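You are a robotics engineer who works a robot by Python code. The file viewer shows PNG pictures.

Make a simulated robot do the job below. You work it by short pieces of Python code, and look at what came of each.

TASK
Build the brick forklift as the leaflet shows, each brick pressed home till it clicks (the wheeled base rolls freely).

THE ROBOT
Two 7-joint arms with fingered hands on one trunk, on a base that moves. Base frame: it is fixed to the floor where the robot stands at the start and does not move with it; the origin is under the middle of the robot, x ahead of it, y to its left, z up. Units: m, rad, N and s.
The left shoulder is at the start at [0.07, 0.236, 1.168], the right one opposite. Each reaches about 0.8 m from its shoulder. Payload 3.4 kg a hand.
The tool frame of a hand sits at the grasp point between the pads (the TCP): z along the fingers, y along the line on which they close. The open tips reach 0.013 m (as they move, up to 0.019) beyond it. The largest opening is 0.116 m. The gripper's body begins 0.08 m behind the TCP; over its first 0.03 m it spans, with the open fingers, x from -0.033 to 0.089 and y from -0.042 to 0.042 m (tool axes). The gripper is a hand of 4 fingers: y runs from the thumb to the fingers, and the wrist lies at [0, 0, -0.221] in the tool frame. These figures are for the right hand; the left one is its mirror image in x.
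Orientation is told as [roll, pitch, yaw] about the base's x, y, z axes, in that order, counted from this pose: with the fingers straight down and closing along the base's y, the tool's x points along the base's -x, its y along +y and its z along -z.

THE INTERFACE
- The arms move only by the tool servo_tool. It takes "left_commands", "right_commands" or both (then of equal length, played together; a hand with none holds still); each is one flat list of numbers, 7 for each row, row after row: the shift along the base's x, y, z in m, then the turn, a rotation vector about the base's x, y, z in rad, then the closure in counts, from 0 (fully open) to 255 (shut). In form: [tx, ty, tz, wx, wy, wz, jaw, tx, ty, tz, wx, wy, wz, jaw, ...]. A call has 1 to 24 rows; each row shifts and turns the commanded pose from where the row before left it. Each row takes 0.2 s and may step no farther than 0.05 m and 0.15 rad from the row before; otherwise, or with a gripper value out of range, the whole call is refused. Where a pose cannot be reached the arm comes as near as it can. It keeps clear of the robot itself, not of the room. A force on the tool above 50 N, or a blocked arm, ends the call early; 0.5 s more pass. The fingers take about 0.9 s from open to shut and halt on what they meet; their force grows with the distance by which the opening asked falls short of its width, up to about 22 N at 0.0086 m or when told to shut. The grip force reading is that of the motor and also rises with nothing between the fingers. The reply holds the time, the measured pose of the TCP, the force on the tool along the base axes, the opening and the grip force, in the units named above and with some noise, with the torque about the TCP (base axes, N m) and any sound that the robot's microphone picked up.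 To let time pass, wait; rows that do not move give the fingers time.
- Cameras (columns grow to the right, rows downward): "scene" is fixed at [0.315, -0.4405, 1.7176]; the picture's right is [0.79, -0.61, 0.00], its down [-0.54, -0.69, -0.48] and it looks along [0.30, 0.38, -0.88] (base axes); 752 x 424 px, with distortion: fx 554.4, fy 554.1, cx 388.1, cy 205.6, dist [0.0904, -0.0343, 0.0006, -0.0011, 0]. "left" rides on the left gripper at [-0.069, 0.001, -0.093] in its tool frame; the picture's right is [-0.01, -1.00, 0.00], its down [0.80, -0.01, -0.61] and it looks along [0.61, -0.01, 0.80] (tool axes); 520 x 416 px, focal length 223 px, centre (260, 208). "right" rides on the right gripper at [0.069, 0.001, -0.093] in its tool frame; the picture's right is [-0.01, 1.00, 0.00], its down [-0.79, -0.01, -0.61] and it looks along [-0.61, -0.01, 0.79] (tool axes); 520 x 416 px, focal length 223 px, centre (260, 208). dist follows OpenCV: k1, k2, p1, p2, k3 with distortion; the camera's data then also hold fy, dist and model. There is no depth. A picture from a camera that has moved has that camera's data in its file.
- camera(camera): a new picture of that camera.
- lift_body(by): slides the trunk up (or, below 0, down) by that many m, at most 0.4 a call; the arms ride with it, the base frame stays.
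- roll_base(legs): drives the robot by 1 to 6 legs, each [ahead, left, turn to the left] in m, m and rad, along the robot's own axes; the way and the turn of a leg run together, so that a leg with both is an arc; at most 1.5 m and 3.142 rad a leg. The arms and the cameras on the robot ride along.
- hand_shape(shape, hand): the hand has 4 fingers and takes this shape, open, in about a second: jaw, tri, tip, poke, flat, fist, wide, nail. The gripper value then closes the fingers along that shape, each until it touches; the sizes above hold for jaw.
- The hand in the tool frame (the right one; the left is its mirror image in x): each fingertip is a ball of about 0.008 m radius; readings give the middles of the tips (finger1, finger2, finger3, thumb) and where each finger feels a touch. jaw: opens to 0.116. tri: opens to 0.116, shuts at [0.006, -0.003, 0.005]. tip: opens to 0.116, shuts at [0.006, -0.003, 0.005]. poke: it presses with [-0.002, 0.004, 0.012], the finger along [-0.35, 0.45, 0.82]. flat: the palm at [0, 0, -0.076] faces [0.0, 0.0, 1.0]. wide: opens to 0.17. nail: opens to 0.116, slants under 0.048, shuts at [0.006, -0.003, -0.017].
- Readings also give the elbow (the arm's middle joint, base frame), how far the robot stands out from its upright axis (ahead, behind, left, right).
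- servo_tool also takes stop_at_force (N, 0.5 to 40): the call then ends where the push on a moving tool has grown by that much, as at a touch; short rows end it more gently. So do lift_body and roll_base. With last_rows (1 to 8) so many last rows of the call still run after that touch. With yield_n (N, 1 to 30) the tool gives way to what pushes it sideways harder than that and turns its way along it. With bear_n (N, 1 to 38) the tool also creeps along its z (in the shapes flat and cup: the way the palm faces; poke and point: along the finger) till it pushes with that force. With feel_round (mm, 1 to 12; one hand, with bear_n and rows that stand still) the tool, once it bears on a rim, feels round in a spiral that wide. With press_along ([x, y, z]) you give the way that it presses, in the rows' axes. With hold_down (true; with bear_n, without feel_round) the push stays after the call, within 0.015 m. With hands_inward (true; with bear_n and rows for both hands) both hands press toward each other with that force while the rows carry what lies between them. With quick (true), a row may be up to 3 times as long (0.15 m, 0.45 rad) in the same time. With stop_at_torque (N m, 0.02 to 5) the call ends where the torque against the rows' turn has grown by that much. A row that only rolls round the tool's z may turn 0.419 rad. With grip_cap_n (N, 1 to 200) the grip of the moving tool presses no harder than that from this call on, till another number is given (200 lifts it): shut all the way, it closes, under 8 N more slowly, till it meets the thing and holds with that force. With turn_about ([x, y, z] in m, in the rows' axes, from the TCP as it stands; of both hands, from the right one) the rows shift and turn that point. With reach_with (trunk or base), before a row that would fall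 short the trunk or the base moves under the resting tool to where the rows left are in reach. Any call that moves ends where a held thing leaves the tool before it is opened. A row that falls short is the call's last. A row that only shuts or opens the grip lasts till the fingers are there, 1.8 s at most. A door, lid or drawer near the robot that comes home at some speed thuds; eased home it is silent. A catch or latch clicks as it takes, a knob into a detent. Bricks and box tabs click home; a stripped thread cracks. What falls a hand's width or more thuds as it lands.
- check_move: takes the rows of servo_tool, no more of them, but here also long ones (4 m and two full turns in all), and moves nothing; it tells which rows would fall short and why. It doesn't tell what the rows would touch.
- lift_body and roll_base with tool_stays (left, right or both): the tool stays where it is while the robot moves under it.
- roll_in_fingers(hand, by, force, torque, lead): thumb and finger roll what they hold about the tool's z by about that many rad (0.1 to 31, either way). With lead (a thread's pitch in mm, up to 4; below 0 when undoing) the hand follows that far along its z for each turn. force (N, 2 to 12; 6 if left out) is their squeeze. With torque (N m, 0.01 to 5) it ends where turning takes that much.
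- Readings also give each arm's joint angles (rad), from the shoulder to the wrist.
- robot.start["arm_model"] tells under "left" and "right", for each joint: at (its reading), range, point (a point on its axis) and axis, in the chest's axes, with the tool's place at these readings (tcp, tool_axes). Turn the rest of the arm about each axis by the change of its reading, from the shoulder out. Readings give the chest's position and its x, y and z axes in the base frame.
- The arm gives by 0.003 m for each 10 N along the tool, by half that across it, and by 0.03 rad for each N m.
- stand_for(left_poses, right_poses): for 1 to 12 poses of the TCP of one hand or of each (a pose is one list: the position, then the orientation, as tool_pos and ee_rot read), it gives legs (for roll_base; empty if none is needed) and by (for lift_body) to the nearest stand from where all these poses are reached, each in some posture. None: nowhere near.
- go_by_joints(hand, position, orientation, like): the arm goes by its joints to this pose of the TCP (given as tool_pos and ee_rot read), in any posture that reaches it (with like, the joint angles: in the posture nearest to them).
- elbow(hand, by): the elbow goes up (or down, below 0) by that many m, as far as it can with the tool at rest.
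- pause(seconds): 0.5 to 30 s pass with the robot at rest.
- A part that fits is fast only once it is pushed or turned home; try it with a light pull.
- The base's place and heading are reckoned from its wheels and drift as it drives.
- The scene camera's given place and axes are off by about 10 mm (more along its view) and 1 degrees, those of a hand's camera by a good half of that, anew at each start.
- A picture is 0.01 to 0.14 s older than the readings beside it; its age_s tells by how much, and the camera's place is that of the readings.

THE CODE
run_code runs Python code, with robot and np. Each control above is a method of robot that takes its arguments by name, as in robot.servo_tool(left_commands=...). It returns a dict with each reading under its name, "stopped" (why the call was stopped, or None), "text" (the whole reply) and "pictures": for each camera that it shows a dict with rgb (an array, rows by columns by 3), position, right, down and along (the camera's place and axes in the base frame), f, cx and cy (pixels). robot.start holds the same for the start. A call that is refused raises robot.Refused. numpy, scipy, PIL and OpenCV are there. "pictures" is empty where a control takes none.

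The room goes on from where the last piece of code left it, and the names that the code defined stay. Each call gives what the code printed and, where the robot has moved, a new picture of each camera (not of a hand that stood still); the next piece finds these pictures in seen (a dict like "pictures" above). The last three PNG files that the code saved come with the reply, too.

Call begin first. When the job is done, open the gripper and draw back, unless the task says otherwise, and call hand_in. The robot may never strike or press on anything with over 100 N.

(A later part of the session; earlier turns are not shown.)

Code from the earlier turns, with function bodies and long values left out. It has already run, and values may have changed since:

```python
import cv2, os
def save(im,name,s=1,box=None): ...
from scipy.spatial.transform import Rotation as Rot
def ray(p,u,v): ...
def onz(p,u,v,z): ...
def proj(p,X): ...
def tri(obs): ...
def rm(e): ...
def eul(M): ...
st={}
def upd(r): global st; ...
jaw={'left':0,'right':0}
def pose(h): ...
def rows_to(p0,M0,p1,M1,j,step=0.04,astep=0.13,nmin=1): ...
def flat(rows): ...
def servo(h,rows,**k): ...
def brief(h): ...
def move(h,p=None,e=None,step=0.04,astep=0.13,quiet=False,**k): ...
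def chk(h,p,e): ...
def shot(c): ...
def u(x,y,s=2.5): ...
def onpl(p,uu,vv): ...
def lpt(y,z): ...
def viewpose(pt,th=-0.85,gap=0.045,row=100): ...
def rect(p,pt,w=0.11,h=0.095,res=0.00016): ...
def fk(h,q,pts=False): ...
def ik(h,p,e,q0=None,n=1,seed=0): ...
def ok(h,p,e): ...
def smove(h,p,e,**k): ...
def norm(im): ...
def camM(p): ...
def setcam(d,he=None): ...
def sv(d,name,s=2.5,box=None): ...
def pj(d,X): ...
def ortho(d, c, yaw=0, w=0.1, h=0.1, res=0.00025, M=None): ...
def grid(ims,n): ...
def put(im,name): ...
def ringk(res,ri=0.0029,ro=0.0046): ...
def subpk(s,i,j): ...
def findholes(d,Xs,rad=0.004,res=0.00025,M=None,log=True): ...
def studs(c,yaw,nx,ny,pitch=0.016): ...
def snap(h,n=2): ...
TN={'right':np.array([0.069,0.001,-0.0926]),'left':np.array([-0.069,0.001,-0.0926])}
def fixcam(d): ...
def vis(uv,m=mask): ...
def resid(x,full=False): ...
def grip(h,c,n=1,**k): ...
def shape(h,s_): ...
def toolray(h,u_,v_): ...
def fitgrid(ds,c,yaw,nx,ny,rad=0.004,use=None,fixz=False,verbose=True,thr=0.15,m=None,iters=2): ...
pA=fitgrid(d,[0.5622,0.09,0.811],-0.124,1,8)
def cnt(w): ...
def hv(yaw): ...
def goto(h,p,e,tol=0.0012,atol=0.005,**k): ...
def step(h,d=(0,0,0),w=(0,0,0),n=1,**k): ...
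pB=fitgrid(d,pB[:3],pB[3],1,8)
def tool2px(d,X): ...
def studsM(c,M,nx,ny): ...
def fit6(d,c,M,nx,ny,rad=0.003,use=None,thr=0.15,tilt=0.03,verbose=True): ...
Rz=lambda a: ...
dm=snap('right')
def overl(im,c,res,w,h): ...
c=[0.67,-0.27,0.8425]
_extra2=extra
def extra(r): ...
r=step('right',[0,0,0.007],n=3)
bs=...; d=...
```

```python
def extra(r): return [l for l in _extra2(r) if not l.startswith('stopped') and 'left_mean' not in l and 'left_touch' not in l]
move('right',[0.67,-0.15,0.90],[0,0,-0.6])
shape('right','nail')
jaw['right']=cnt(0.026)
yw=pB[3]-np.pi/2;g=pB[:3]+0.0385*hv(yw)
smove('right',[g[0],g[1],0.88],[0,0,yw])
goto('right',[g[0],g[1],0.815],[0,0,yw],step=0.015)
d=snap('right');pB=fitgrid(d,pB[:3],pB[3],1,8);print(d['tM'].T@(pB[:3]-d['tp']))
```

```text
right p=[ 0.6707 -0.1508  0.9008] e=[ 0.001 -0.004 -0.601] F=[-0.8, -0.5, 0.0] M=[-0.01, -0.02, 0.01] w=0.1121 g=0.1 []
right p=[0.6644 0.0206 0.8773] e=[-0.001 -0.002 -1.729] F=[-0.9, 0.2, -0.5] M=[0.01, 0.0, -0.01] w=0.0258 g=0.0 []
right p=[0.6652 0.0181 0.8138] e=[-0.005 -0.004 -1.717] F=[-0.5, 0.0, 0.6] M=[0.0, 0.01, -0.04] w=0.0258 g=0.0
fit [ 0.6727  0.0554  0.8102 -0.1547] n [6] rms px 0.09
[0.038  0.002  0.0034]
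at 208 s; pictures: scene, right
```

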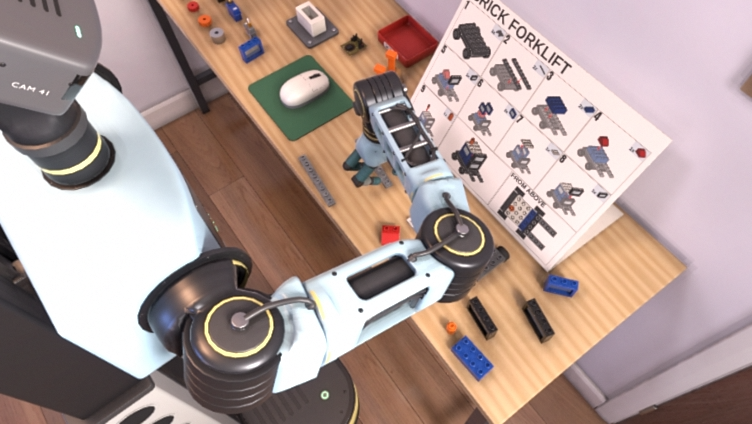

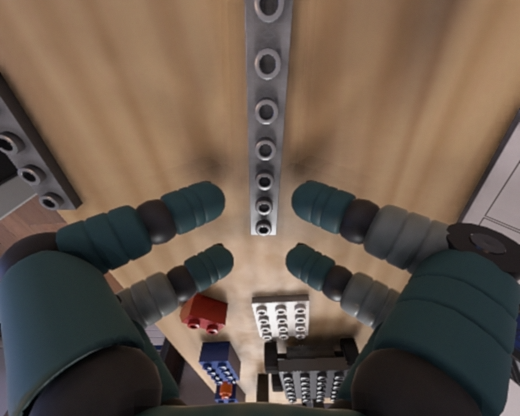

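```python
def tq(d): return d['p0']-d['tM']@TN[d['h']]
def intool(d,X): return d['tM'].T@(np.array(X[:3])-tq(d))
def corr(d,p,e,n=2,quiet=False,**k):
    h=d['h'];dp=np.array(p)-tq(d);w=Rot.from_matrix(rm(e)@d['tM'].T).as_rotvec()
    n=max(n,int(np.ceil(np.linalg.norm(dp)/0.006)))
    r=servo(h,[list(dp/n)+list(w/n)+[jaw[h]]]*n,**k);upd(robot.pause(seconds=0.5))
    if not quiet: print('corr',dp*1000,w*1000,brief(h))
for z in (0.797,0.7965):
    yw=pB[3]-np.pi/2;g=pB[:3]+0.0385*hv(yw)
    corr(d,[g[0],g[1],z],[0,0,yw])
    d=snap('right');pB=fitgrid(d,pB[:3],pB[3],1,8);print(intool(d,pB),intool(d,pB[:3]+0.0385*hv(yw)))
```

```text
corr [  2.2235  -1.1399 -17.4414] [ 3.2055 -5.543  -8.4545] right p=[0.6663 0.017  0.7984] e=[-0.001  0.001 -1.722] F=[-0.2, -0.4, 0.6] M=[-0.05, 0.0, -0.01] w=0.0258 g=0.0
fit [ 0.6714  0.0548  0.8105 -0.1517] n [6] rms px 0.1
[ 0.038   0.0002 -0.012 ] [-0.0005  0.     -0.0121]
corr [ 0.0612 -0.5629 -1.966 ] [-1.1394 -0.8377 -0.5271] right p=[0.6664 0.0164 0.7974] e=[-0.001  0.001 -1.722] F=[0.3, 0.0, 0.1] M=[0.01, 0.03, 0.0] w=0.0258 g=0.1
fit [ 0.6724  0.0549  0.8109 -0.1512] n [6] rms px 0.11
[ 0.0387  0.0004 -0.0136] [ 0.0002  0.0003 -0.0137]
at 211 s; pictures: scene, right
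```

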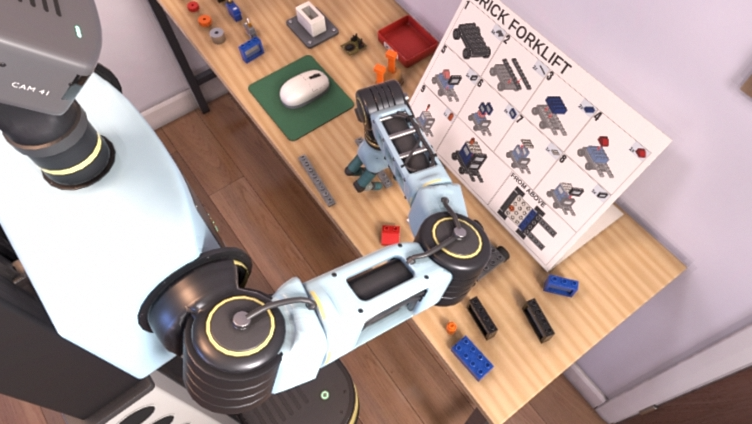

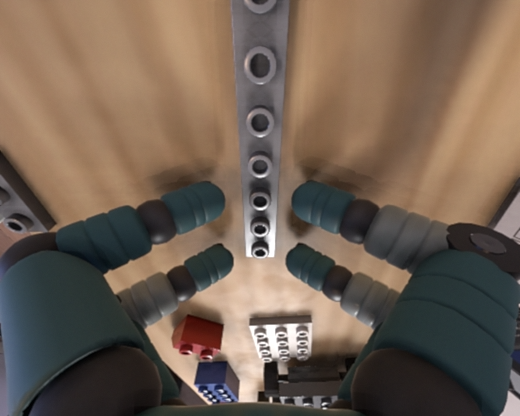

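```python
r=step('right',n=8,bear_n=3)
jaw['right']=255
r=step('right',n=6,bear_n=3,grip_cap_n=5);print(st['right_fingertips'])
d=snap('right');sv(d,'a.png',4,(160,0,360,310));c_,M_=fit6(d,pB[:3],Rz(pB[3]),1,8,tilt=0.02)
rel=(intool(d,c_),d['tM'].T@M_)
r=step('right',[0,0,0.024],n=3);print(st['right_fingertips'])
d=snap('right');sv(d,'b.png',4,(160,0,360,310))
c_,M_=fit6(d,tq(d)+d['tM']@rel[0],d['tM']@rel[1],1,8,tilt=0.03)
```

```text
right p=[0.6665 0.0161 0.7912] e=[-0.001  0.005 -1.724] F=[-0.1, 0.7, 3.2] M=[-0.02, -0.05, -0.03] w=0.0264 g=0.3 ['right_mean force: [0.08, 0.1, 0.88]', 'right_touch: [[0.0172, 0.0191, -0.0081], [-0.0196, 0.0191, -0.0084], [-0.0198, -0.019, -0.0075], -]']
right p=[0.6663 0.0159 0.7916] e=[-0.002  0.005 -1.724] F=[-1.3, 0.2, 4.0] M=[0.01, 0.0, 0.02] w=0.0114 g=5.0 ['right_mean force: [-0.02, 0.04, 3.37]', 'right_touch: [[0.0197, 0.0068, -0.0144], [-0.0187, 0.0088, -0.0142], [-0.019, -0.0071, -0.0137], [0.0191, -0.0081, -0.0136]]']
[[0.0196, 0.0117, -0.019], [-0.0195, 0.0129, -0.0195], [-0.0188, -0.0122, -0.0184], [0.0181, -0.0131, -0.0177]]
fit6 [0.6717 0.0544 0.8112] [ 0.0058 -0.     -0.1402] n 6 rms 0.1 in tool [ 0.039  -0.0005 -0.0194]
STOPPED stopped in row 3 (right hand): the held thing left the tool; the commanded pose is now the measured one
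right p=[0.666  0.0158 0.8028] e=[-0.004  0.001 -1.723] F=[-0.1, 0.0, 2.4] M=[-0.01, -0.02, 0.04] w=0.0 g=3.1 ['right_touch: [-, [-0.0171, 0.0039, -0.0098], [-0.017, -0.0019, -0.0112], -]']
[[0.0188, 0.0068, -0.017], [-0.0186, 0.0079, -0.0173], [-0.0191, -0.0073, -0.0175], [0.0188, -0.0068, -0.0174]]
fit6 [0.6722 0.0555 0.8107] [-0.2249  0.0031 -0.1276] n 6 rms 1.32 in tool [ 0.0402  0.0001 -0.0078]
at 216 s; pictures: scene, right, a.png, b.png
```

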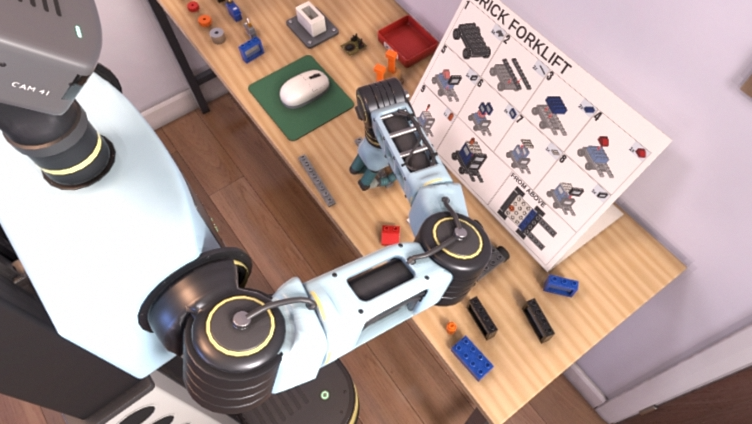

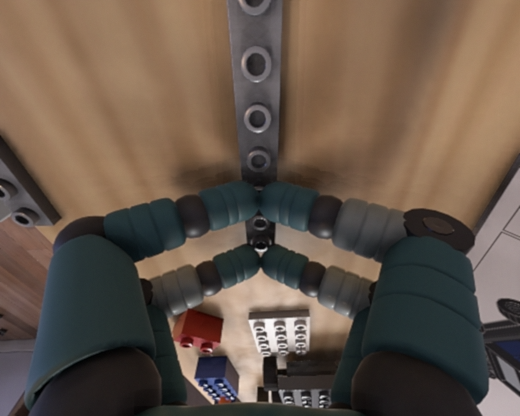

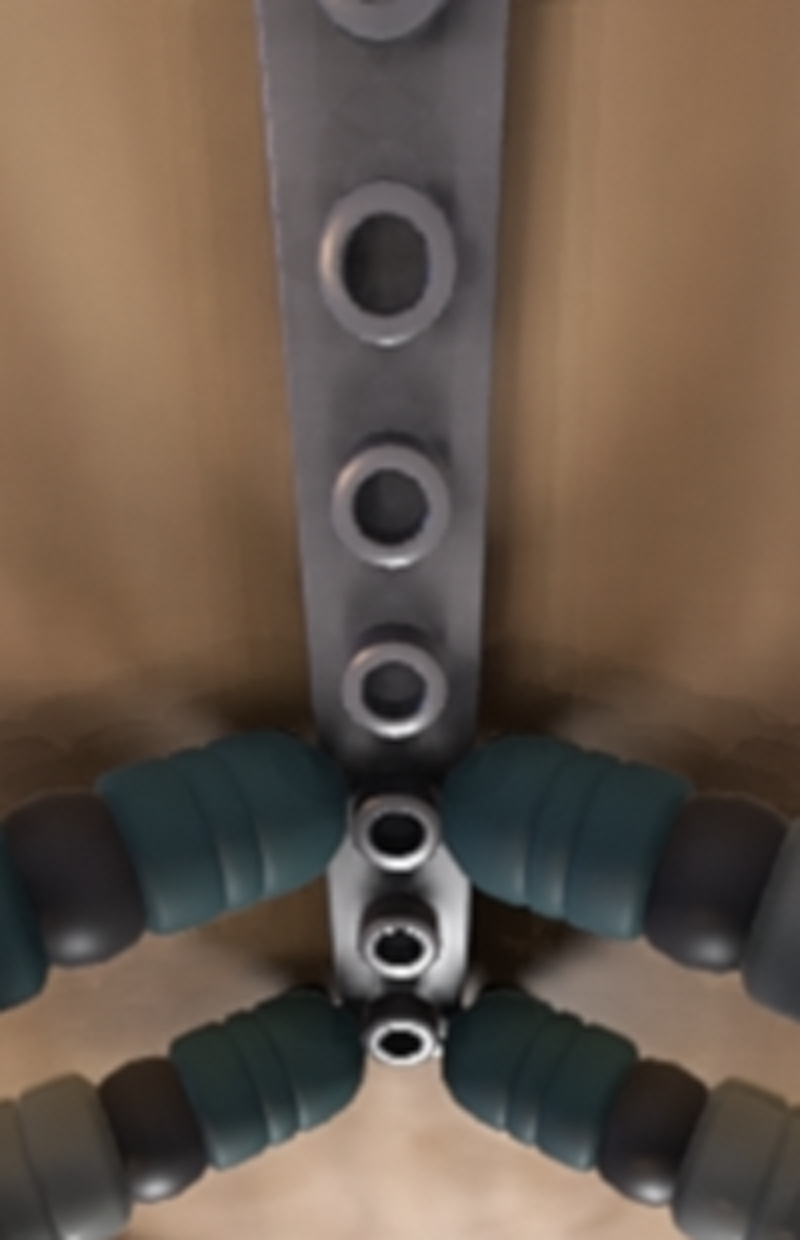

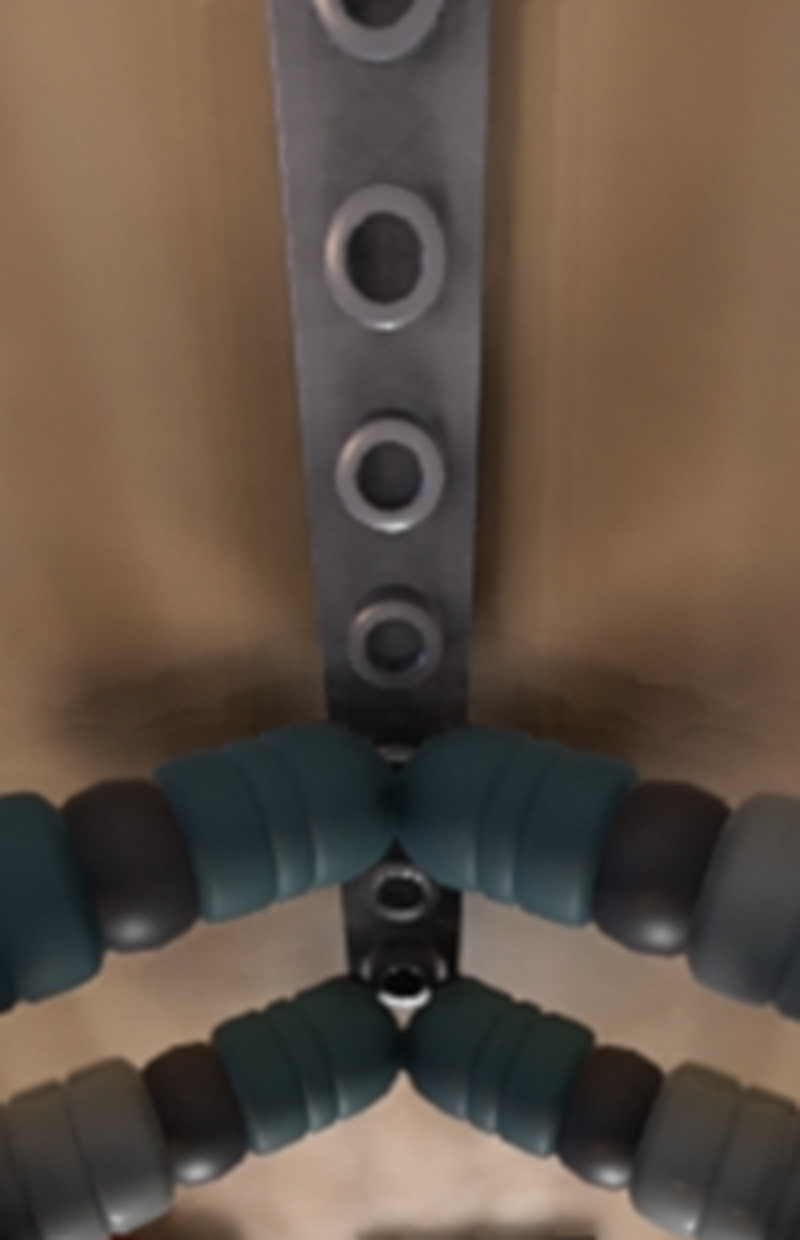

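```python
step('right',[0,0,0.012],n=2)
grip('right',cnt(0.024),2)
d=snap('right');pB=fitgrid(d,pB[:3],pB[3],1,8)
for z in (0.797,0.7955):
    yw=pB[3]-np.pi/2;g=pB[:3]+0.036*hv(yw)
    corr(d,[g[0],g[1],z],[0,0,yw],quiet=True)
    d=snap('right');pB=fitgrid(d,pB[:3],pB[3],1,8);print(intool(d,pB))
def tips(h='right'):
    t=np.array(st[h+'_fingertips']);return 'tips y %s z %s'%((t[:,1]*1000).round(1),(t[:,2]*1000).round(1))
def look():
    global d,c_,M_,rel
    d=snap('right',1);c_,M_=fit6(d,pB[:3],Rz(pB[3]),1,8,tilt=0.02,verbose=False);rel=(intool(d,c_),d['tM'].T@M_);print('   plate in tool',rel[0]*1000,tips())
step('right',n=8,bear_n=3);look()
jaw['right']=255
step('right',n=8,bear_n=3,grip_cap_n=2);look()
step('right',n=8,bear_n=10);look()
step('right',n=8,bear_n=18);look()
sv(d,'a.png',4,(160,0,360,310))
```

```text
right p=[0.6669 0.0173 0.8143] e=[-0.003  0.002 -1.723] F=[-0.1, 0.2, -0.3] M=[-0.03, 0.0, 0.0] w=0.0 g=4.8 []
fit [ 0.6724  0.055   0.8108 -0.148 ] n [6] rms px 0.11
fit [ 0.6723  0.0546  0.8105 -0.1481] n [6] rms px 0.13
[ 0.0366 -0.0004 -0.0127]
fit [ 0.6721  0.055   0.8104 -0.1487] n [6] rms px 0.09
[ 0.0358  0.0002 -0.0152]
right p=[0.6667 0.0174 0.7916] e=[ 0.005 -0.001 -1.716] F=[-0.1, -1.6, 3.5] M=[0.04, -0.03, -0.03] w=0.0244 g=0.0 ['right_mean force: [-0.14, -0.16, 1.52]', 'right_touch: [[0.0202, 0.0181, -0.0082], [-0.0176, 0.0181, -0.0087], [-0.0171, -0.0182, -0.0081], [0.0234, -0.0185, -0.0078]]']
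   plate in tool [ 35.654    0.35   -19.3534] tips y [ 20.2  19.7 -20.1 -19.8] z [-17.1 -16.9 -18.5 -18. ]
right p=[0.6668 0.017  0.7912] e=[ 0.004 -0.002 -1.717] F=[0.0, 0.0, 2.7] M=[0.04, -0.01, 0.0] w=0.0123 g=1.9 ['right_mean force: [0.02, -0.14, 2.62]', 'right_touch: [[0.019, 0.0077, -0.0139], [-0.0191, 0.0083, -0.015], [-0.0183, -0.0087, -0.0155], [0.0189, -0.0076, -0.015]]']
   plate in tool [ 35.904    0.2265 -19.8376] tips y [ 14.1  13.3 -14.1 -12.3] z [-17.2 -17.3 -18.5 -17.6]
right p=[0.6678 0.019  0.7903] e=[ 0.005  0.002 -1.716] F=[-0.6, -1.4, 8.4] M=[0.07, -0.03, -0.01] w=0.0135 g=2.5 ['right_mean force: [-0.89, -0.8, 7.76]', 'right_touch: [[0.0188, 0.0095, -0.0127], [-0.0194, 0.009, -0.0126], [-0.0176, -0.0091, -0.013], [0.0202, -0.0086, -0.0122]]']
   plate in tool [ 35.8116   0.1332 -20.5201] tips y [ 14.1  13.3 -14.1 -12.3] z [-17.2 -17.3 -18.5 -17.6]
right p=[0.668  0.0181 0.7907] e=[ 0.007  0.002 -1.716] F=[-1.2, -3.8, 19.0] M=[0.11, -0.03, 0.01] w=0.0141 g=1.4 ['right_mean force: [-1.19, -2.34, 16.36]', 'right_touch: [[0.0179, 0.0103, -0.0126], [-0.0194, 0.0087, -0.0129], [-0.0187, -0.009, -0.013], [0.0202, -0.0092, -0.0124]]']
   plate in tool [ 35.7333   0.2764 -21.2683] tips y [ 13.7  14.5 -14.7 -13. ] z [-19.5 -19.1 -19.1 -18.5]
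at 228 s; pictures: scene, right, a.png
```

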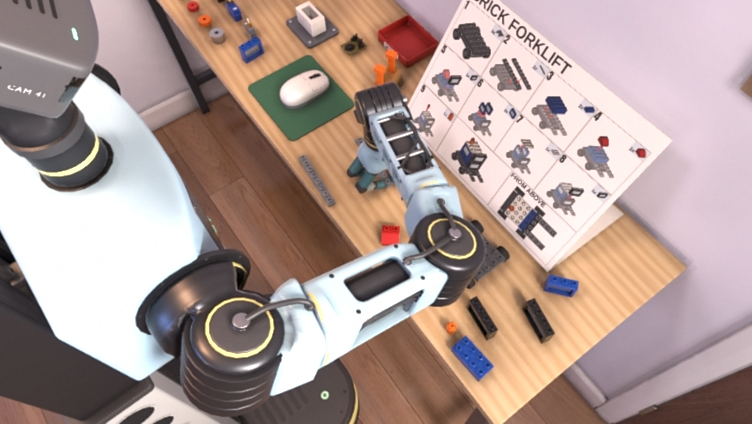

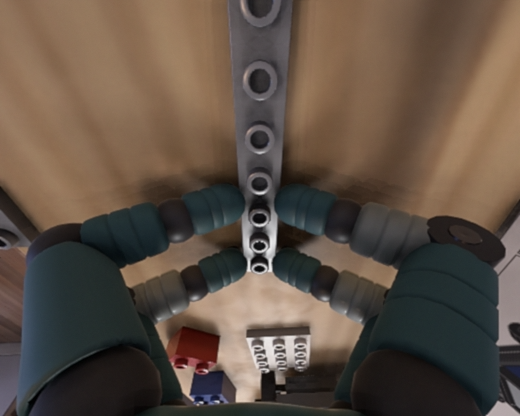

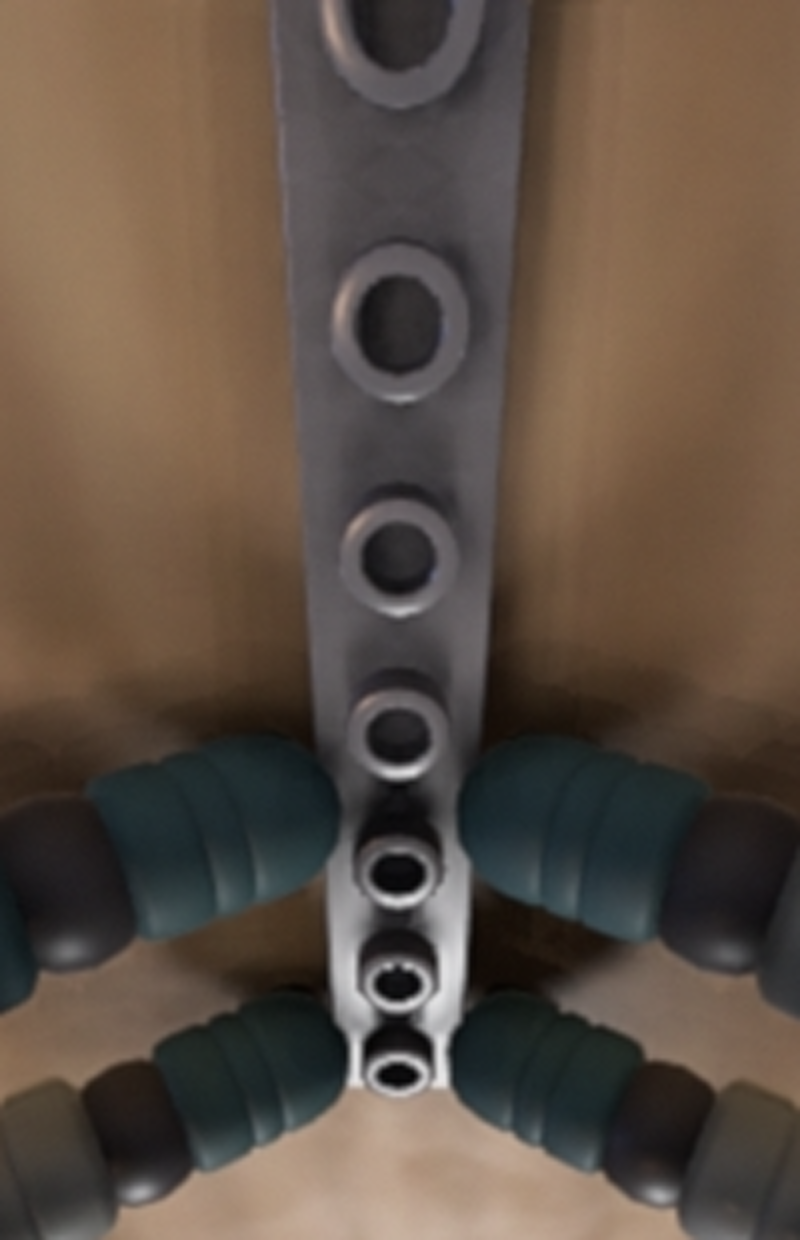

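```python
def look():
    global d,c_,M_,rel
    d=snap('right',1);c_,M_=fit6(d,tq(d)+d['tM']@rel[0],d['tM']@rel[1],1,8,tilt=0.05,verbose=True);rel=(intool(d,c_),d['tM'].T@M_);print('   plate in tool',rel[0]*1000,tips())
for i in range(3):
    r=step('right',[0,0,0.005],n=2);look()
    if r['stopped']: break
upd(robot.pause(seconds=1));print(brief('right'));look()
sv(d,'a.png',4,(160,0,360,310))
```

```text
right p=[0.6679 0.0182 0.791 ] e=[ 0.007  0.004 -1.716] F=[0.3, -2.3, 8.2] M=[0.04, 0.01, 0.0] w=0.0137 g=1.7 ['right_touch: [[0.0178, 0.0092, -0.0142], [-0.0189, 0.0088, -0.0144], [-0.0191, -0.0092, -0.0147], [0.0192, -0.0082, -0.0136]]']
fit6 [0.6723 0.054  0.8117] [ 0.0024  0.     -0.1487] n 6 rms 0.1 in tool [ 0.0361 -0.0007 -0.0206]
   plate in tool [ 35.6451   0.3099 -20.8391] tips y [ 13.7  14.5 -14.7 -13. ] z [-19.5 -19.1 -19.1 -18.5]
right p=[0.6679 0.0186 0.7923] e=[ 0.006  0.001 -1.716] F=[-1.2, 0.0, 0.3] M=[0.03, 0.04, 0.02] w=0.0125 g=2.0 ['right_touch: [[0.0184, 0.0078, -0.0138], [-0.0198, 0.0087, -0.014], [-0.0191, -0.0081, -0.0148], [0.019, -0.0079, -0.0141]]']
fit6 [0.6728 0.0544 0.8111] [ 0.003  0.001 -0.147] n 6 rms 0.09 in tool [ 0.0362 -0.0002 -0.0187]
   plate in tool [ 36.0223   0.2811 -19.0235] tips y [ 14.1  13.6 -13.5 -13. ] z [-18.3 -17.5 -18.6 -17.7]
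STOPPED stopped in row 2 (right hand): the held thing left the tool; the commanded pose is now the measured one
right p=[0.6683 0.0192 0.797 ] e=[ 0.008  0.002 -1.715] F=[-0.2, -0.3, 2.2] M=[0.01, 0.01, 0.0] w=0.0031 g=2.2 ['right_touch: [[0.0152, 0.0047, -0.0121], [-0.0153, 0.0079, -0.0082], [-0.0181, -0.0049, -0.0118], [0.0145, -0.0062, -0.0085]]']
fit6 [0.6747 0.0559 0.8133] [-0.1336 -0.0015 -0.1612] n 5 rms 1.36 in tool [ 0.0373  0.0011 -0.0162]
   plate in tool [ 36.638    1.5575 -16.1396] tips y [  9.4  10.6  -9.9 -10. ] z [-16.8 -17.4 -17.3 -16.1]
right p=[0.668  0.019  0.7978] e=[ 0.008  0.001 -1.715] F=[2.1, 0.8, 4.0] M=[-0.04, -0.01, 0.03] w=0.0038 g=1.9
fit6 [0.6739 0.0546 0.8094] [-0.2479  0.     -0.1517] n 4 rms 0.81 in tool [ 0.0361  0.0008 -0.0115]
   plate in tool [ 35.7837   0.9747 -12.2145] tips y [  8.5  10.3 -10.5  -9.1] z [-18.  -17.9 -18.4 -18. ]
at 231 s; pictures: scene, right, a.png
```

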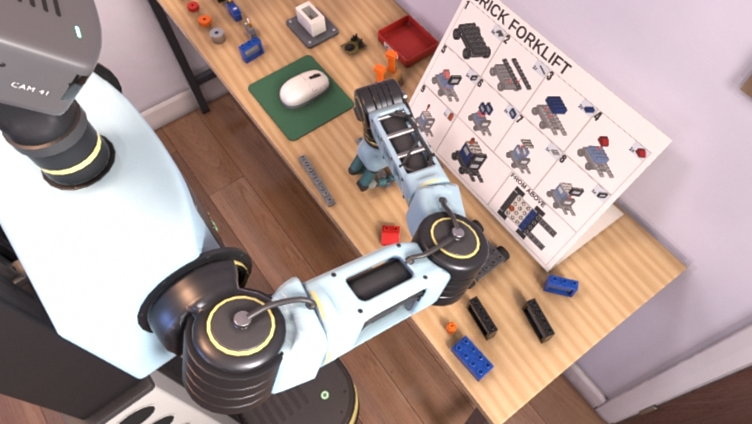

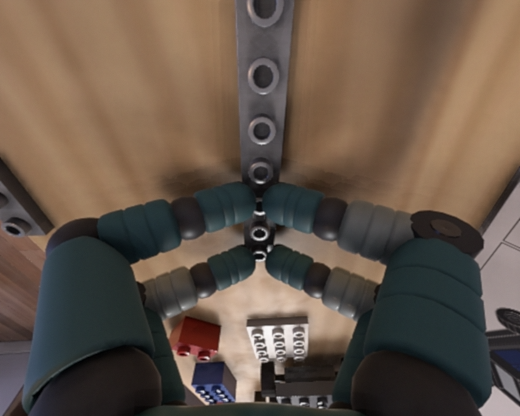

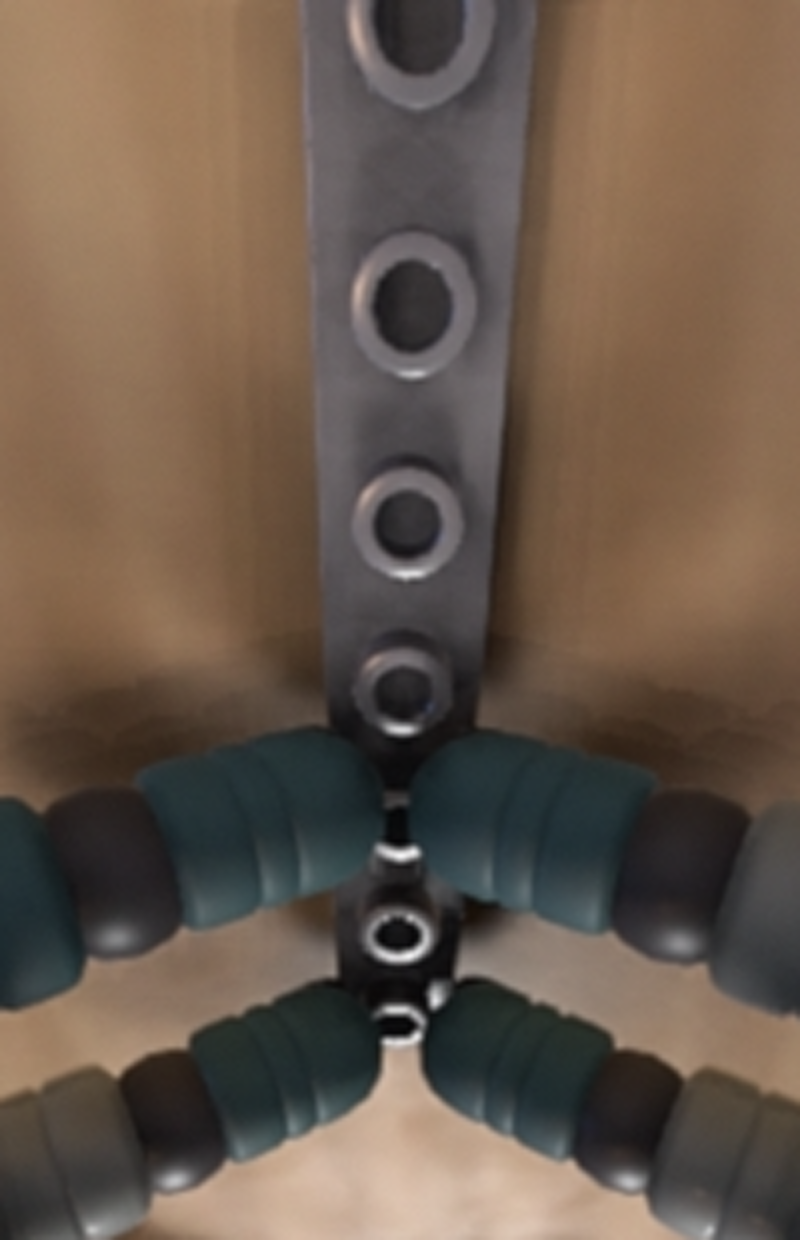

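```python
step('right',[0,0,0.03],n=3)
shape('right','jaw');jaw['right']=cnt(0.024)
move('right',[0.63,0.07,0.87],[0,0,0.0])
yw=pA[3]+np.pi/2;g=pA[:3]+0.036*hv(yw)
goto('right',[g[0],g[1],0.835],[0,0,yw])
d=snap('right');pA=fitgrid(d,pA[:3],pA[3],1,8)
c=[0.57,0.11,0.800]
put(overl(ortho(d,c,w=0.12,h=0.2,res=0.0002)[0]*1.3,c,0.0002,0.12,0.2),'a.png')
```

```text
STOPPED stopped in row 3 (right hand): the held thing left the tool; the commanded pose is now the measured one
right p=[0.6675 0.0171 0.8035] e=[ 0.006 -0.002 -1.716] F=[-0.2, -0.7, 0.0] M=[0.03, 0.0, 0.01] w=0.0025 g=2.2 []
right p=[0.6294 0.0684 0.8598] e=[ 0.009  0.004 -0.003] F=[1.0, 0.9, -0.6] M=[0.0, 0.02, 0.0] w=0.0234 g=0.0 []
right p=[0.5679 0.1265 0.8361] e=[-0.004  0.     1.438] F=[0.4, -0.3, -0.5] M=[-0.04, -0.03, 0.0] w=0.0234 g=0.1
fit [ 0.5614  0.0914  0.8104 -0.1254] n [7] rms px 0.12
at 242 s; pictures: scene, right, a.png
```

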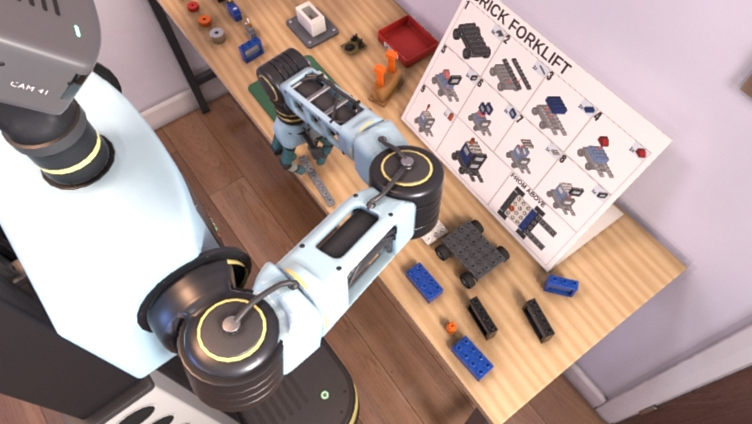

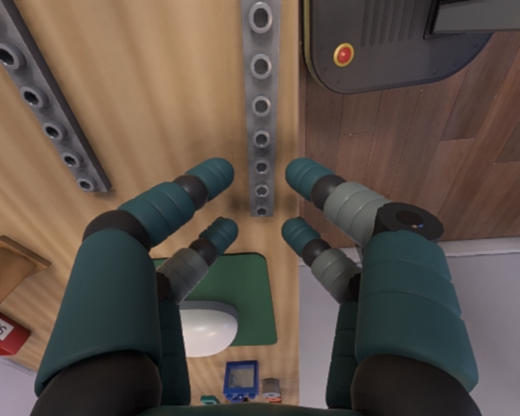

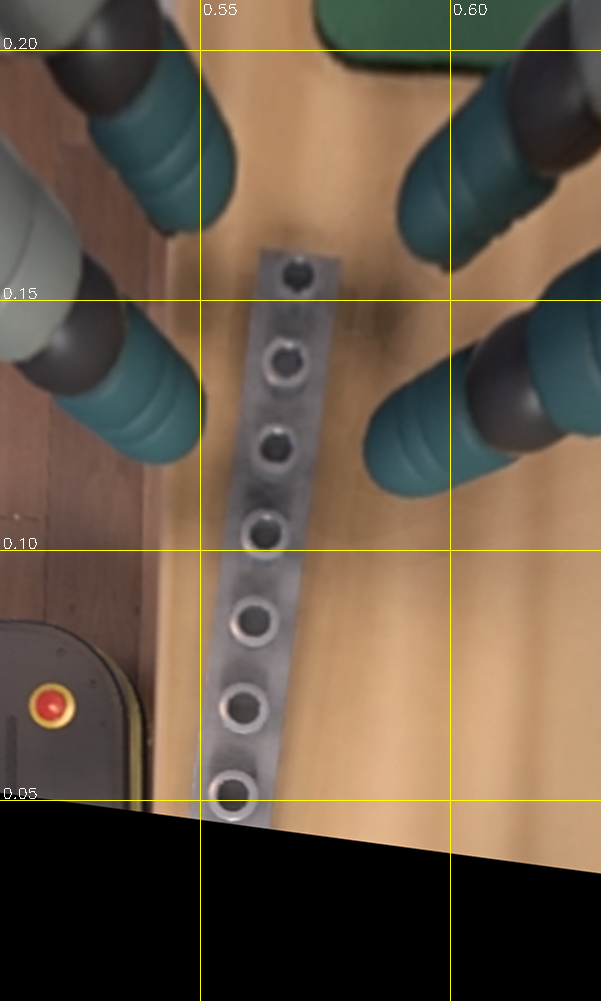

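```python
def must(r):
    if r['stopped']: raise RuntimeError('stopped: '+r['stopped'])
    return r
for z in (0.820,0.8165):
    yw=pA[3]+np.pi/2;g=pA[:3]+0.034*hv(yw)
    corr(d,[g[0],g[1],z],[0,0,yw],quiet=True)
    d=snap('right');pA=fitgrid(d,pA[:3],pA[3],1,8);print(intool(d,pA))
grip('right',cnt(0.019),2)
must(step('right',n=8,bear_n=2.5))
jaw['right']=255
must(step('right',n=6,bear_n=2.5,grip_cap_n=2))
rel=(intool(d,pA),d['tM'].T@Rz(pA[3]));rel[0][2]=0.003
def look(nx=1,ny=8):
    global d,cur,rel
    d=snap('right',1);c=tq(d)+d['tM']@rel[0];c[2]=0.8105;M=d['tM']@rel[1]
    cur=fitgrid(d,c,np.arctan2(M[1,0],M[0,0]),nx,ny);rel=(intool(d,cur),d['tM'].T@Rz(cur[3]));print('   in tool',rel[0]*1000,tips())
look()
must(step('right',[0.035,-0.005,0],n=10,bear_n=2.5));look()
```

```text
fit [ 0.5621  0.0915  0.8112 -0.1245] n [7] rms px 0.13
[ 0.0344 -0.0001  0.0098]
fit [ 0.5624  0.091   0.8112 -0.1268] n [7] rms px 0.14
[0.0336 0.0008 0.005 ]
right p=[0.5671 0.1224 0.8153] e=[ 0.006 -0.003  1.445] F=[-0.6, 0.2, 1.8] M=[-0.04, 0.0, 0.03] w=0.0187 g=0.0 ['right_mean force: [-0.16, -0.04, 1.3]', 'right_touch: [[0.021, 0.0194, 0.0141], -, [-0.0162, -0.0185, 0.0142], [0.02, -0.0184, 0.0149]]']
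right p=[0.5671 0.1225 0.8155] e=[ 0.006 -0.005  1.445] F=[-0.3, -0.7, 2.0] M=[-0.02, 0.0, -0.03] w=0.0111 g=2.0 ['right_mean force: [-0.15, 0.02, 2.68]', 'right_touch: [[0.0187, 0.0082, 0.0077], [-0.0188, 0.0077, 0.0081], [-0.019, -0.0079, 0.008], [0.0191, -0.0077, 0.0085]]']
fit [ 0.5626  0.0902  0.8114 -0.1167] n [7] rms px 0.11
   in tool [33.7714 -0.1372  3.334 ] tips y [ 12.8  13.  -13.3 -13.7] z [3.9 5.9 4.8 3.7]
right p=[0.6018 0.1197 0.815 ] e=[ 0.006 -0.006  1.446] F=[-0.2, -0.1, 2.0] M=[0.02, 0.0, 0.0] w=0.0113 g=2.1 ['right_touch: [[0.0188, 0.008, 0.0087], [-0.0186, 0.0075, 0.0083], [-0.0186, -0.0083, 0.0093], [0.0198, -0.0082, 0.0092]]']
fit [ 0.5965  0.0866  0.8108 -0.113 ] n [7] rms px 0.1
   in tool [33.6792 -0.0393  3.6581] tips y [ 12.8  13.  -13.3 -13.7] z [3.9 5.9 4.8 3.7]
at 251 s; pictures: scene, right
```

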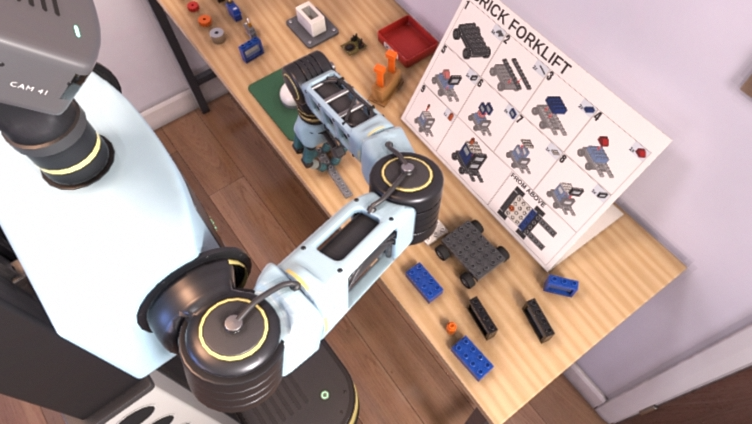

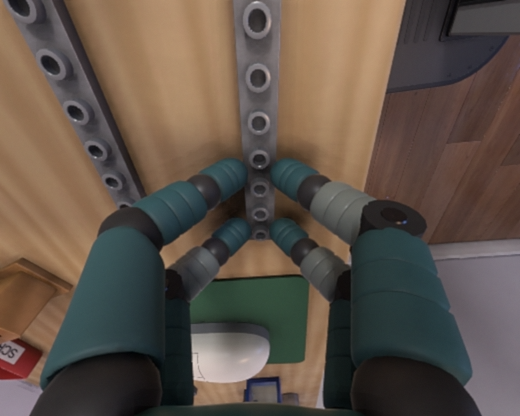

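```python
must(step('right',[0,0,0],[0,0,-0.74],n=14,bear_n=2.5));look()
must(step('right',[0,0,0],[0,0,-0.745],n=14,bear_n=2.5));look()
must(step('right',[0.554-cur[0],0,0],n=8,bear_n=2.5));look()
c=[0.55,0.12,0.800]
put(overl(ortho(d,c,w=0.14,h=0.14,res=0.0002)[0]*1.3,c,0.0002,0.14,0.14),'a.png')
```

```text
right p=[0.6023 0.1195 0.8143] e=[ 0.005 -0.004  0.71 ] F=[-1.3, -0.5, 4.4] M=[0.03, -0.01, 0.04] w=0.0119 g=2.4 ['right_touch: [[0.0174, 0.0067, 0.0087], [-0.0189, 0.0088, 0.0094], [-0.0176, -0.0055, 0.0092], [0.0191, -0.0073, 0.0087]]']
fit [ 0.5777  0.0963  0.811  -0.7934] n [7] rms px 0.09
   in tool [33.6649 -1.9385  4.0908] tips y [ 12.1  13.  -10.8 -13.7] z [4.2 5.9 3.4 3.7]
right p=[0.6024 0.1197 0.8148] e=[-0.001 -0.001 -0.036] F=[1.0, -0.5, 4.4] M=[0.01, 0.03, 0.06] w=0.0105 g=1.7 ['right_touch: [[0.0176, 0.0061, 0.009], [-0.0189, 0.008, 0.0086], [-0.0182, -0.0063, 0.009], [0.0192, -0.0086, 0.0092]]']
fit [ 0.5686  0.1183  0.8105 -1.5322] n [7] rms px 0.12
   in tool [33.4785 -2.9027  4.7748] tips y [ 11.5  12.8 -10.8 -13.7] z [3.7 3.6 3.4 3.7]
right p=[0.5871 0.1186 0.8162] e=[-0.001 -0.001 -0.039] F=[1.7, 0.0, 3.9] M=[0.01, -0.04, 0.05] w=0.0111 g=1.9 ['right_touch: [[0.0173, 0.0071, 0.0099], [-0.0186, 0.008, 0.0092], [-0.0186, -0.007, 0.0102], [0.019, -0.0077, 0.0101]]']
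fit [ 0.5543  0.1193  0.8108 -1.5815] n [7] rms px 0.17
   in tool [32.8083 -0.928   4.888 ] tips y [ 10.6  11.  -10.8 -11.8] z [3.2 4.  3.4 4. ]
at 260 s; pictures: scene, right, a.png
```

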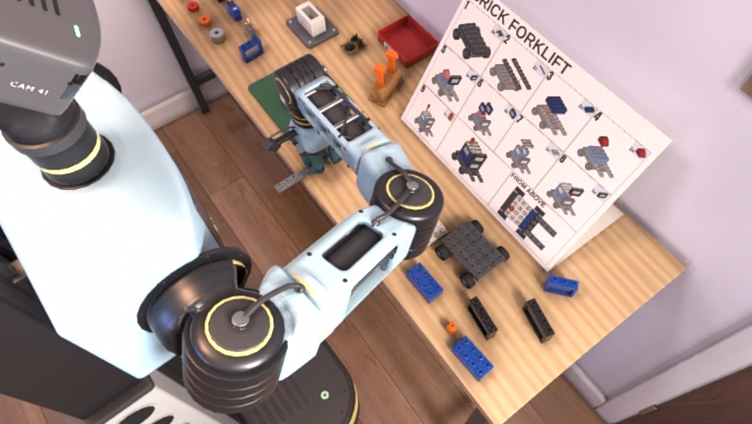

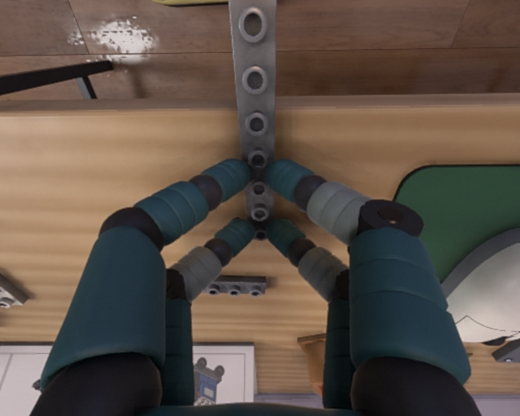

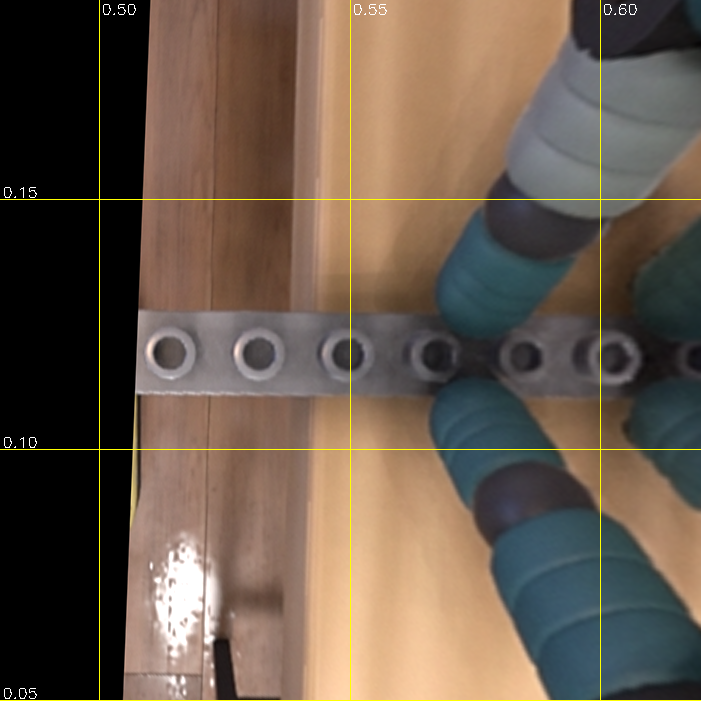

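```python
pA=cur.copy()
grip('right',cnt(0.026),3)
must(step('right',[0,0,0.04],n=5))
def plateyaw(p,near):
    y=p[3]+np.pi/2
    return y+np.pi*np.round((near-y)/np.pi)
def turnto(h,p,e,via):
    for v in via: must(smove(h,p,[0,0,v],quiet=True))
    return goto(h,p,e)
yw=plateyaw(pA,-np.pi);g=pA[:3]+0.0406*hv(yw);print(yw,g)
turnto('right',[g[0]+0.01,g[1],0.86],[0,0,yw],[-1.5,yw])
print(st['right_joint angles'],st['right_elbow'])
goto('right',[g[0],g[1],0.835],[0,0,yw],step=0.01)
d=snap('right');pA=fitgrid(d,pA[:3],pA[3],1,8);print(intool(d,pA))
```

```text
right p=[0.5853 0.1187 0.8546] e=[-0.001 -0.001 -0.039] F=[0.5, 0.1, 1.1] M=[0.0, 0.02, 0.02] w=0.026 g=0.0 []
-3.1523357818441937 [0.5137 0.1197 0.8108]
right p=[0.5254 0.1202 0.858 ] e=[-0.007 -0.003 -3.139] F=[-0.4, -0.7, 0.3] M=[-0.01, 0.02, 0.02] w=0.026 g=0.0 ['right hand out of reach, approached as far as the arm can: row 1 (row 1: joint 6, 7 at its end (1 is at the shoulder); short by 0.003 m and 0.017 rad)']
right p=[0.5254 0.1202 0.858 ] e=[-0.007 -0.003 -3.139] F=[-0.4, -0.7, 0.3] M=[-0.01, 0.02, 0.02] w=0.026 g=0.0
[0.691, -0.18, -1.196, 1.67, 0.648, -2.012, 3.014] [0.4717, -0.161, 0.9681]
right p=[0.5137 0.1168 0.8343] e=[-0.009 -0.003  3.126] F=[0.8, 0.0, 0.0] M=[0.04, 0.02, 0.02] w=0.026 g=0.0
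fit [ 0.5533  0.1192  0.8106 -1.5831] n [6] rms px 0.09
[ 0.0404 -0.0014  0.023 ]
at 276 s; pictures: scene, right
```

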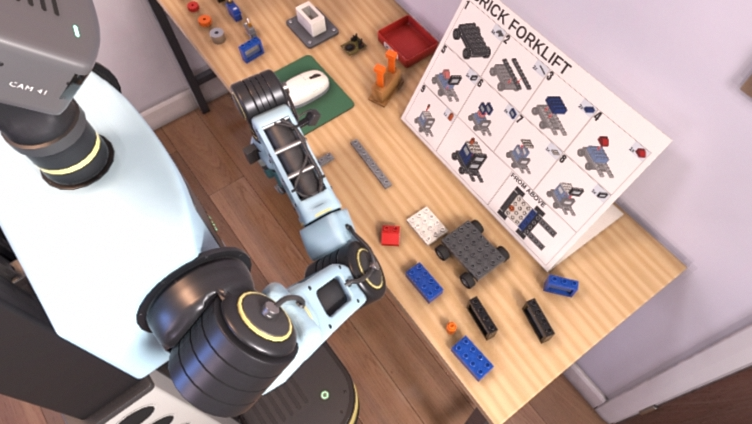

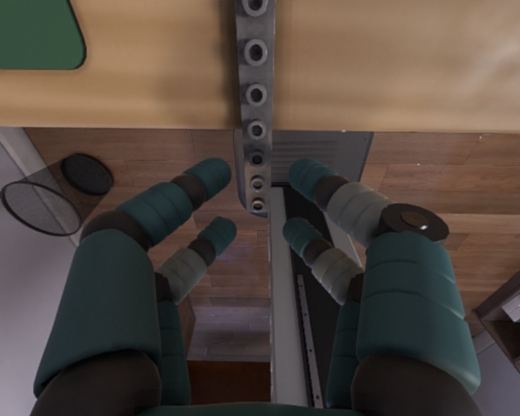

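```python
print(st['right_joint angles'],st['right_elbow'])
for z in (0.82,None,None):
    yw=plateyaw(pA,-np.pi);g=pA[:3]+0.0406*hv(yw)
    corr(d,[g[0],g[1],z or pA[2]-0.0025],[0,0,yw])
    d=snap('right');pA=fitgrid(d,pA[:3],pA[3],1,8);print(intool(d,pA),intool(d,g),st['right_joint angles'],st['right_elbow'])
```

```text
[0.62, -0.157, -1.225, 1.682, 0.583, -1.976, 3.019] [0.4564, -0.1669, 0.956]
corr [ -0.2      1.4422 -13.7101] [-9.041  -2.8741  3.2807] right p=[0.5123 0.1207 0.8211] e=[0.    0.004 3.128] F=[-0.4, 0.2, 0.1] M=[-0.03, 0.01, 0.01] w=0.026 g=0.0
fit [ 0.5529  0.1202  0.8107 -1.5818] n [6] rms px 0.11
[0.0405 0.0002 0.0104] [0.0003 0.0012 0.0102] [0.609, -0.157, -1.246, 1.653, 0.564, -1.946, 3.012] [0.4493, -0.1694, 0.9553]
corr [ -0.0507  -0.2782 -12.6984] [0.0492 3.9997 2.5976] right p=[0.514  0.1188 0.8083] e=[0.005 0.001 3.136] F=[0.2, 0.1, -1.1] M=[-0.02, 0.06, 0.01] w=0.026 g=0.0
fit [ 0.5541  0.1197  0.8108 -1.5818] n [6] rms px 0.13
[ 0.0401  0.0004 -0.0027] [-0.0017 -0.0003 -0.0027] [0.599, -0.148, -1.258, 1.627, 0.555, -1.915, 2.993] [0.4513, -0.1685, 0.9514]
corr [-0.5265 -0.1442  0.2745] [ 5.0081  0.9584 -5.4373] right p=[0.5127 0.1198 0.8083] e=[ 0.    -0.006  3.126] F=[0.5, 0.6, 0.8] M=[-0.03, 0.06, 0.03] w=0.026 g=0.1
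fit [ 0.5535  0.1199  0.8099 -1.5838] n [6] rms px 0.12
[ 0.0405 -0.0008 -0.0024] [ 0.0006 -0.0005 -0.0031] [0.595, -0.145, -1.251, 1.632, 0.559, -1.916, 2.998] [0.4505, -0.1705, 0.954]
at 280 s; pictures: scene, right
```

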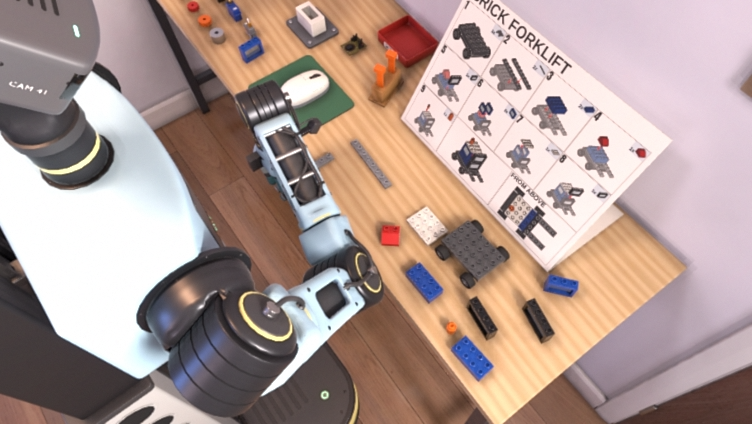

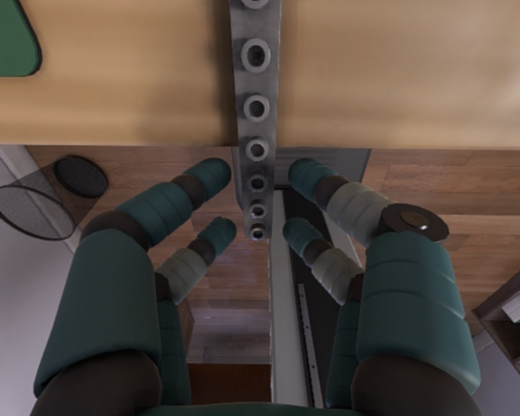

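```python
def held(nx,ny,tilt=0.02,use=None,rad=0.003,verbose=False,n=1):
    global d,c_,M_,rel
    d=snap('right',n);c_,M_=fit6(d,tq(d)+d['tM']@rel[0],d['tM']@rel[1],nx,ny,tilt=tilt,use=use,rad=rad,verbose=verbose);rel=(intool(d,c_),d['tM'].T@M_)
    print('   held',c_,Rot.from_matrix(M_).as_euler('xyz'),'in tool',(rel[0]*1000).round(2),tips())
rel=(intool(d,pA),d['tM'].T@Rz(pA[3]))
grip('right',cnt(0.020),2)
jaw['right']=255
must(step('right',n=6,grip_cap_n=4));held(1,8)
must(step('right',n=5,grip_cap_n=10));held(1,8)
must(step('right',[0,0,0.003],n=3));held(1,8)
sv(d,'a.png',4,(160,0,360,310))
```

```text
right p=[0.5128 0.1198 0.8084] e=[ 0.    -0.006  3.126] F=[-0.2, 0.4, 0.1] M=[0.01, -0.02, 0.0] w=0.0115 g=4.3 ['right_mean force: [-0.19, 0.11, 0.1]', 'right_touch: [[0.019, 0.008, 0.0055], [-0.0184, 0.0078, 0.0049], [-0.0187, -0.0077, 0.0052], [0.0191, -0.0076, 0.0047]]']
   held [0.5534 0.1183 0.811 ] [ 0.0186  0.     -1.5999] in tool [40.43  0.79 -3.4 ] tips y [ 13.8  13.7 -13.7 -13.6] z [4.4 4.7 5.8 4.4]
right p=[0.5128 0.1198 0.8084] e=[ 0.    -0.006  3.126] F=[0.7, 0.2, 0.3] M=[0.0, -0.02, -0.02] w=0.0116 g=9.9 ['right_mean force: [-0.11, 0.12, -0.13]', 'right_touch: [[0.0192, 0.0081, 0.0034], [-0.0179, 0.0075, 0.0035], [-0.0192, -0.0085, 0.0053], [0.0192, -0.0082, 0.0038]]']
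   held [0.5534 0.1184 0.8115] [ 0.0247  0.     -1.6008] in tool [40.39  0.68 -3.97] tips y [ 13.6  13.2 -13.7 -12.8] z [4.3 4.3 5.8 4.2]
right p=[0.5138 0.1202 0.8115] e=[ 0.    -0.006  3.126] F=[-0.3, 0.1, 1.2] M=[0.02, 0.0, 0.04] w=0.0116 g=9.9 ['right_touch: [[0.0185, 0.008, 0.0038], [-0.018, 0.0078, 0.0042], [-0.0195, -0.0079, 0.0051], [0.0191, -0.0083, 0.0043]]']
   held [0.5533 0.119  0.8149] [ 0.0249  0.     -1.6007] in tool [40.4   0.68 -3.98] tips y [ 13.6  13.2 -13.7 -12.8] z [4.3 4.3 5.8 4.2]
at 285 s; pictures: scene, right, a.png
```

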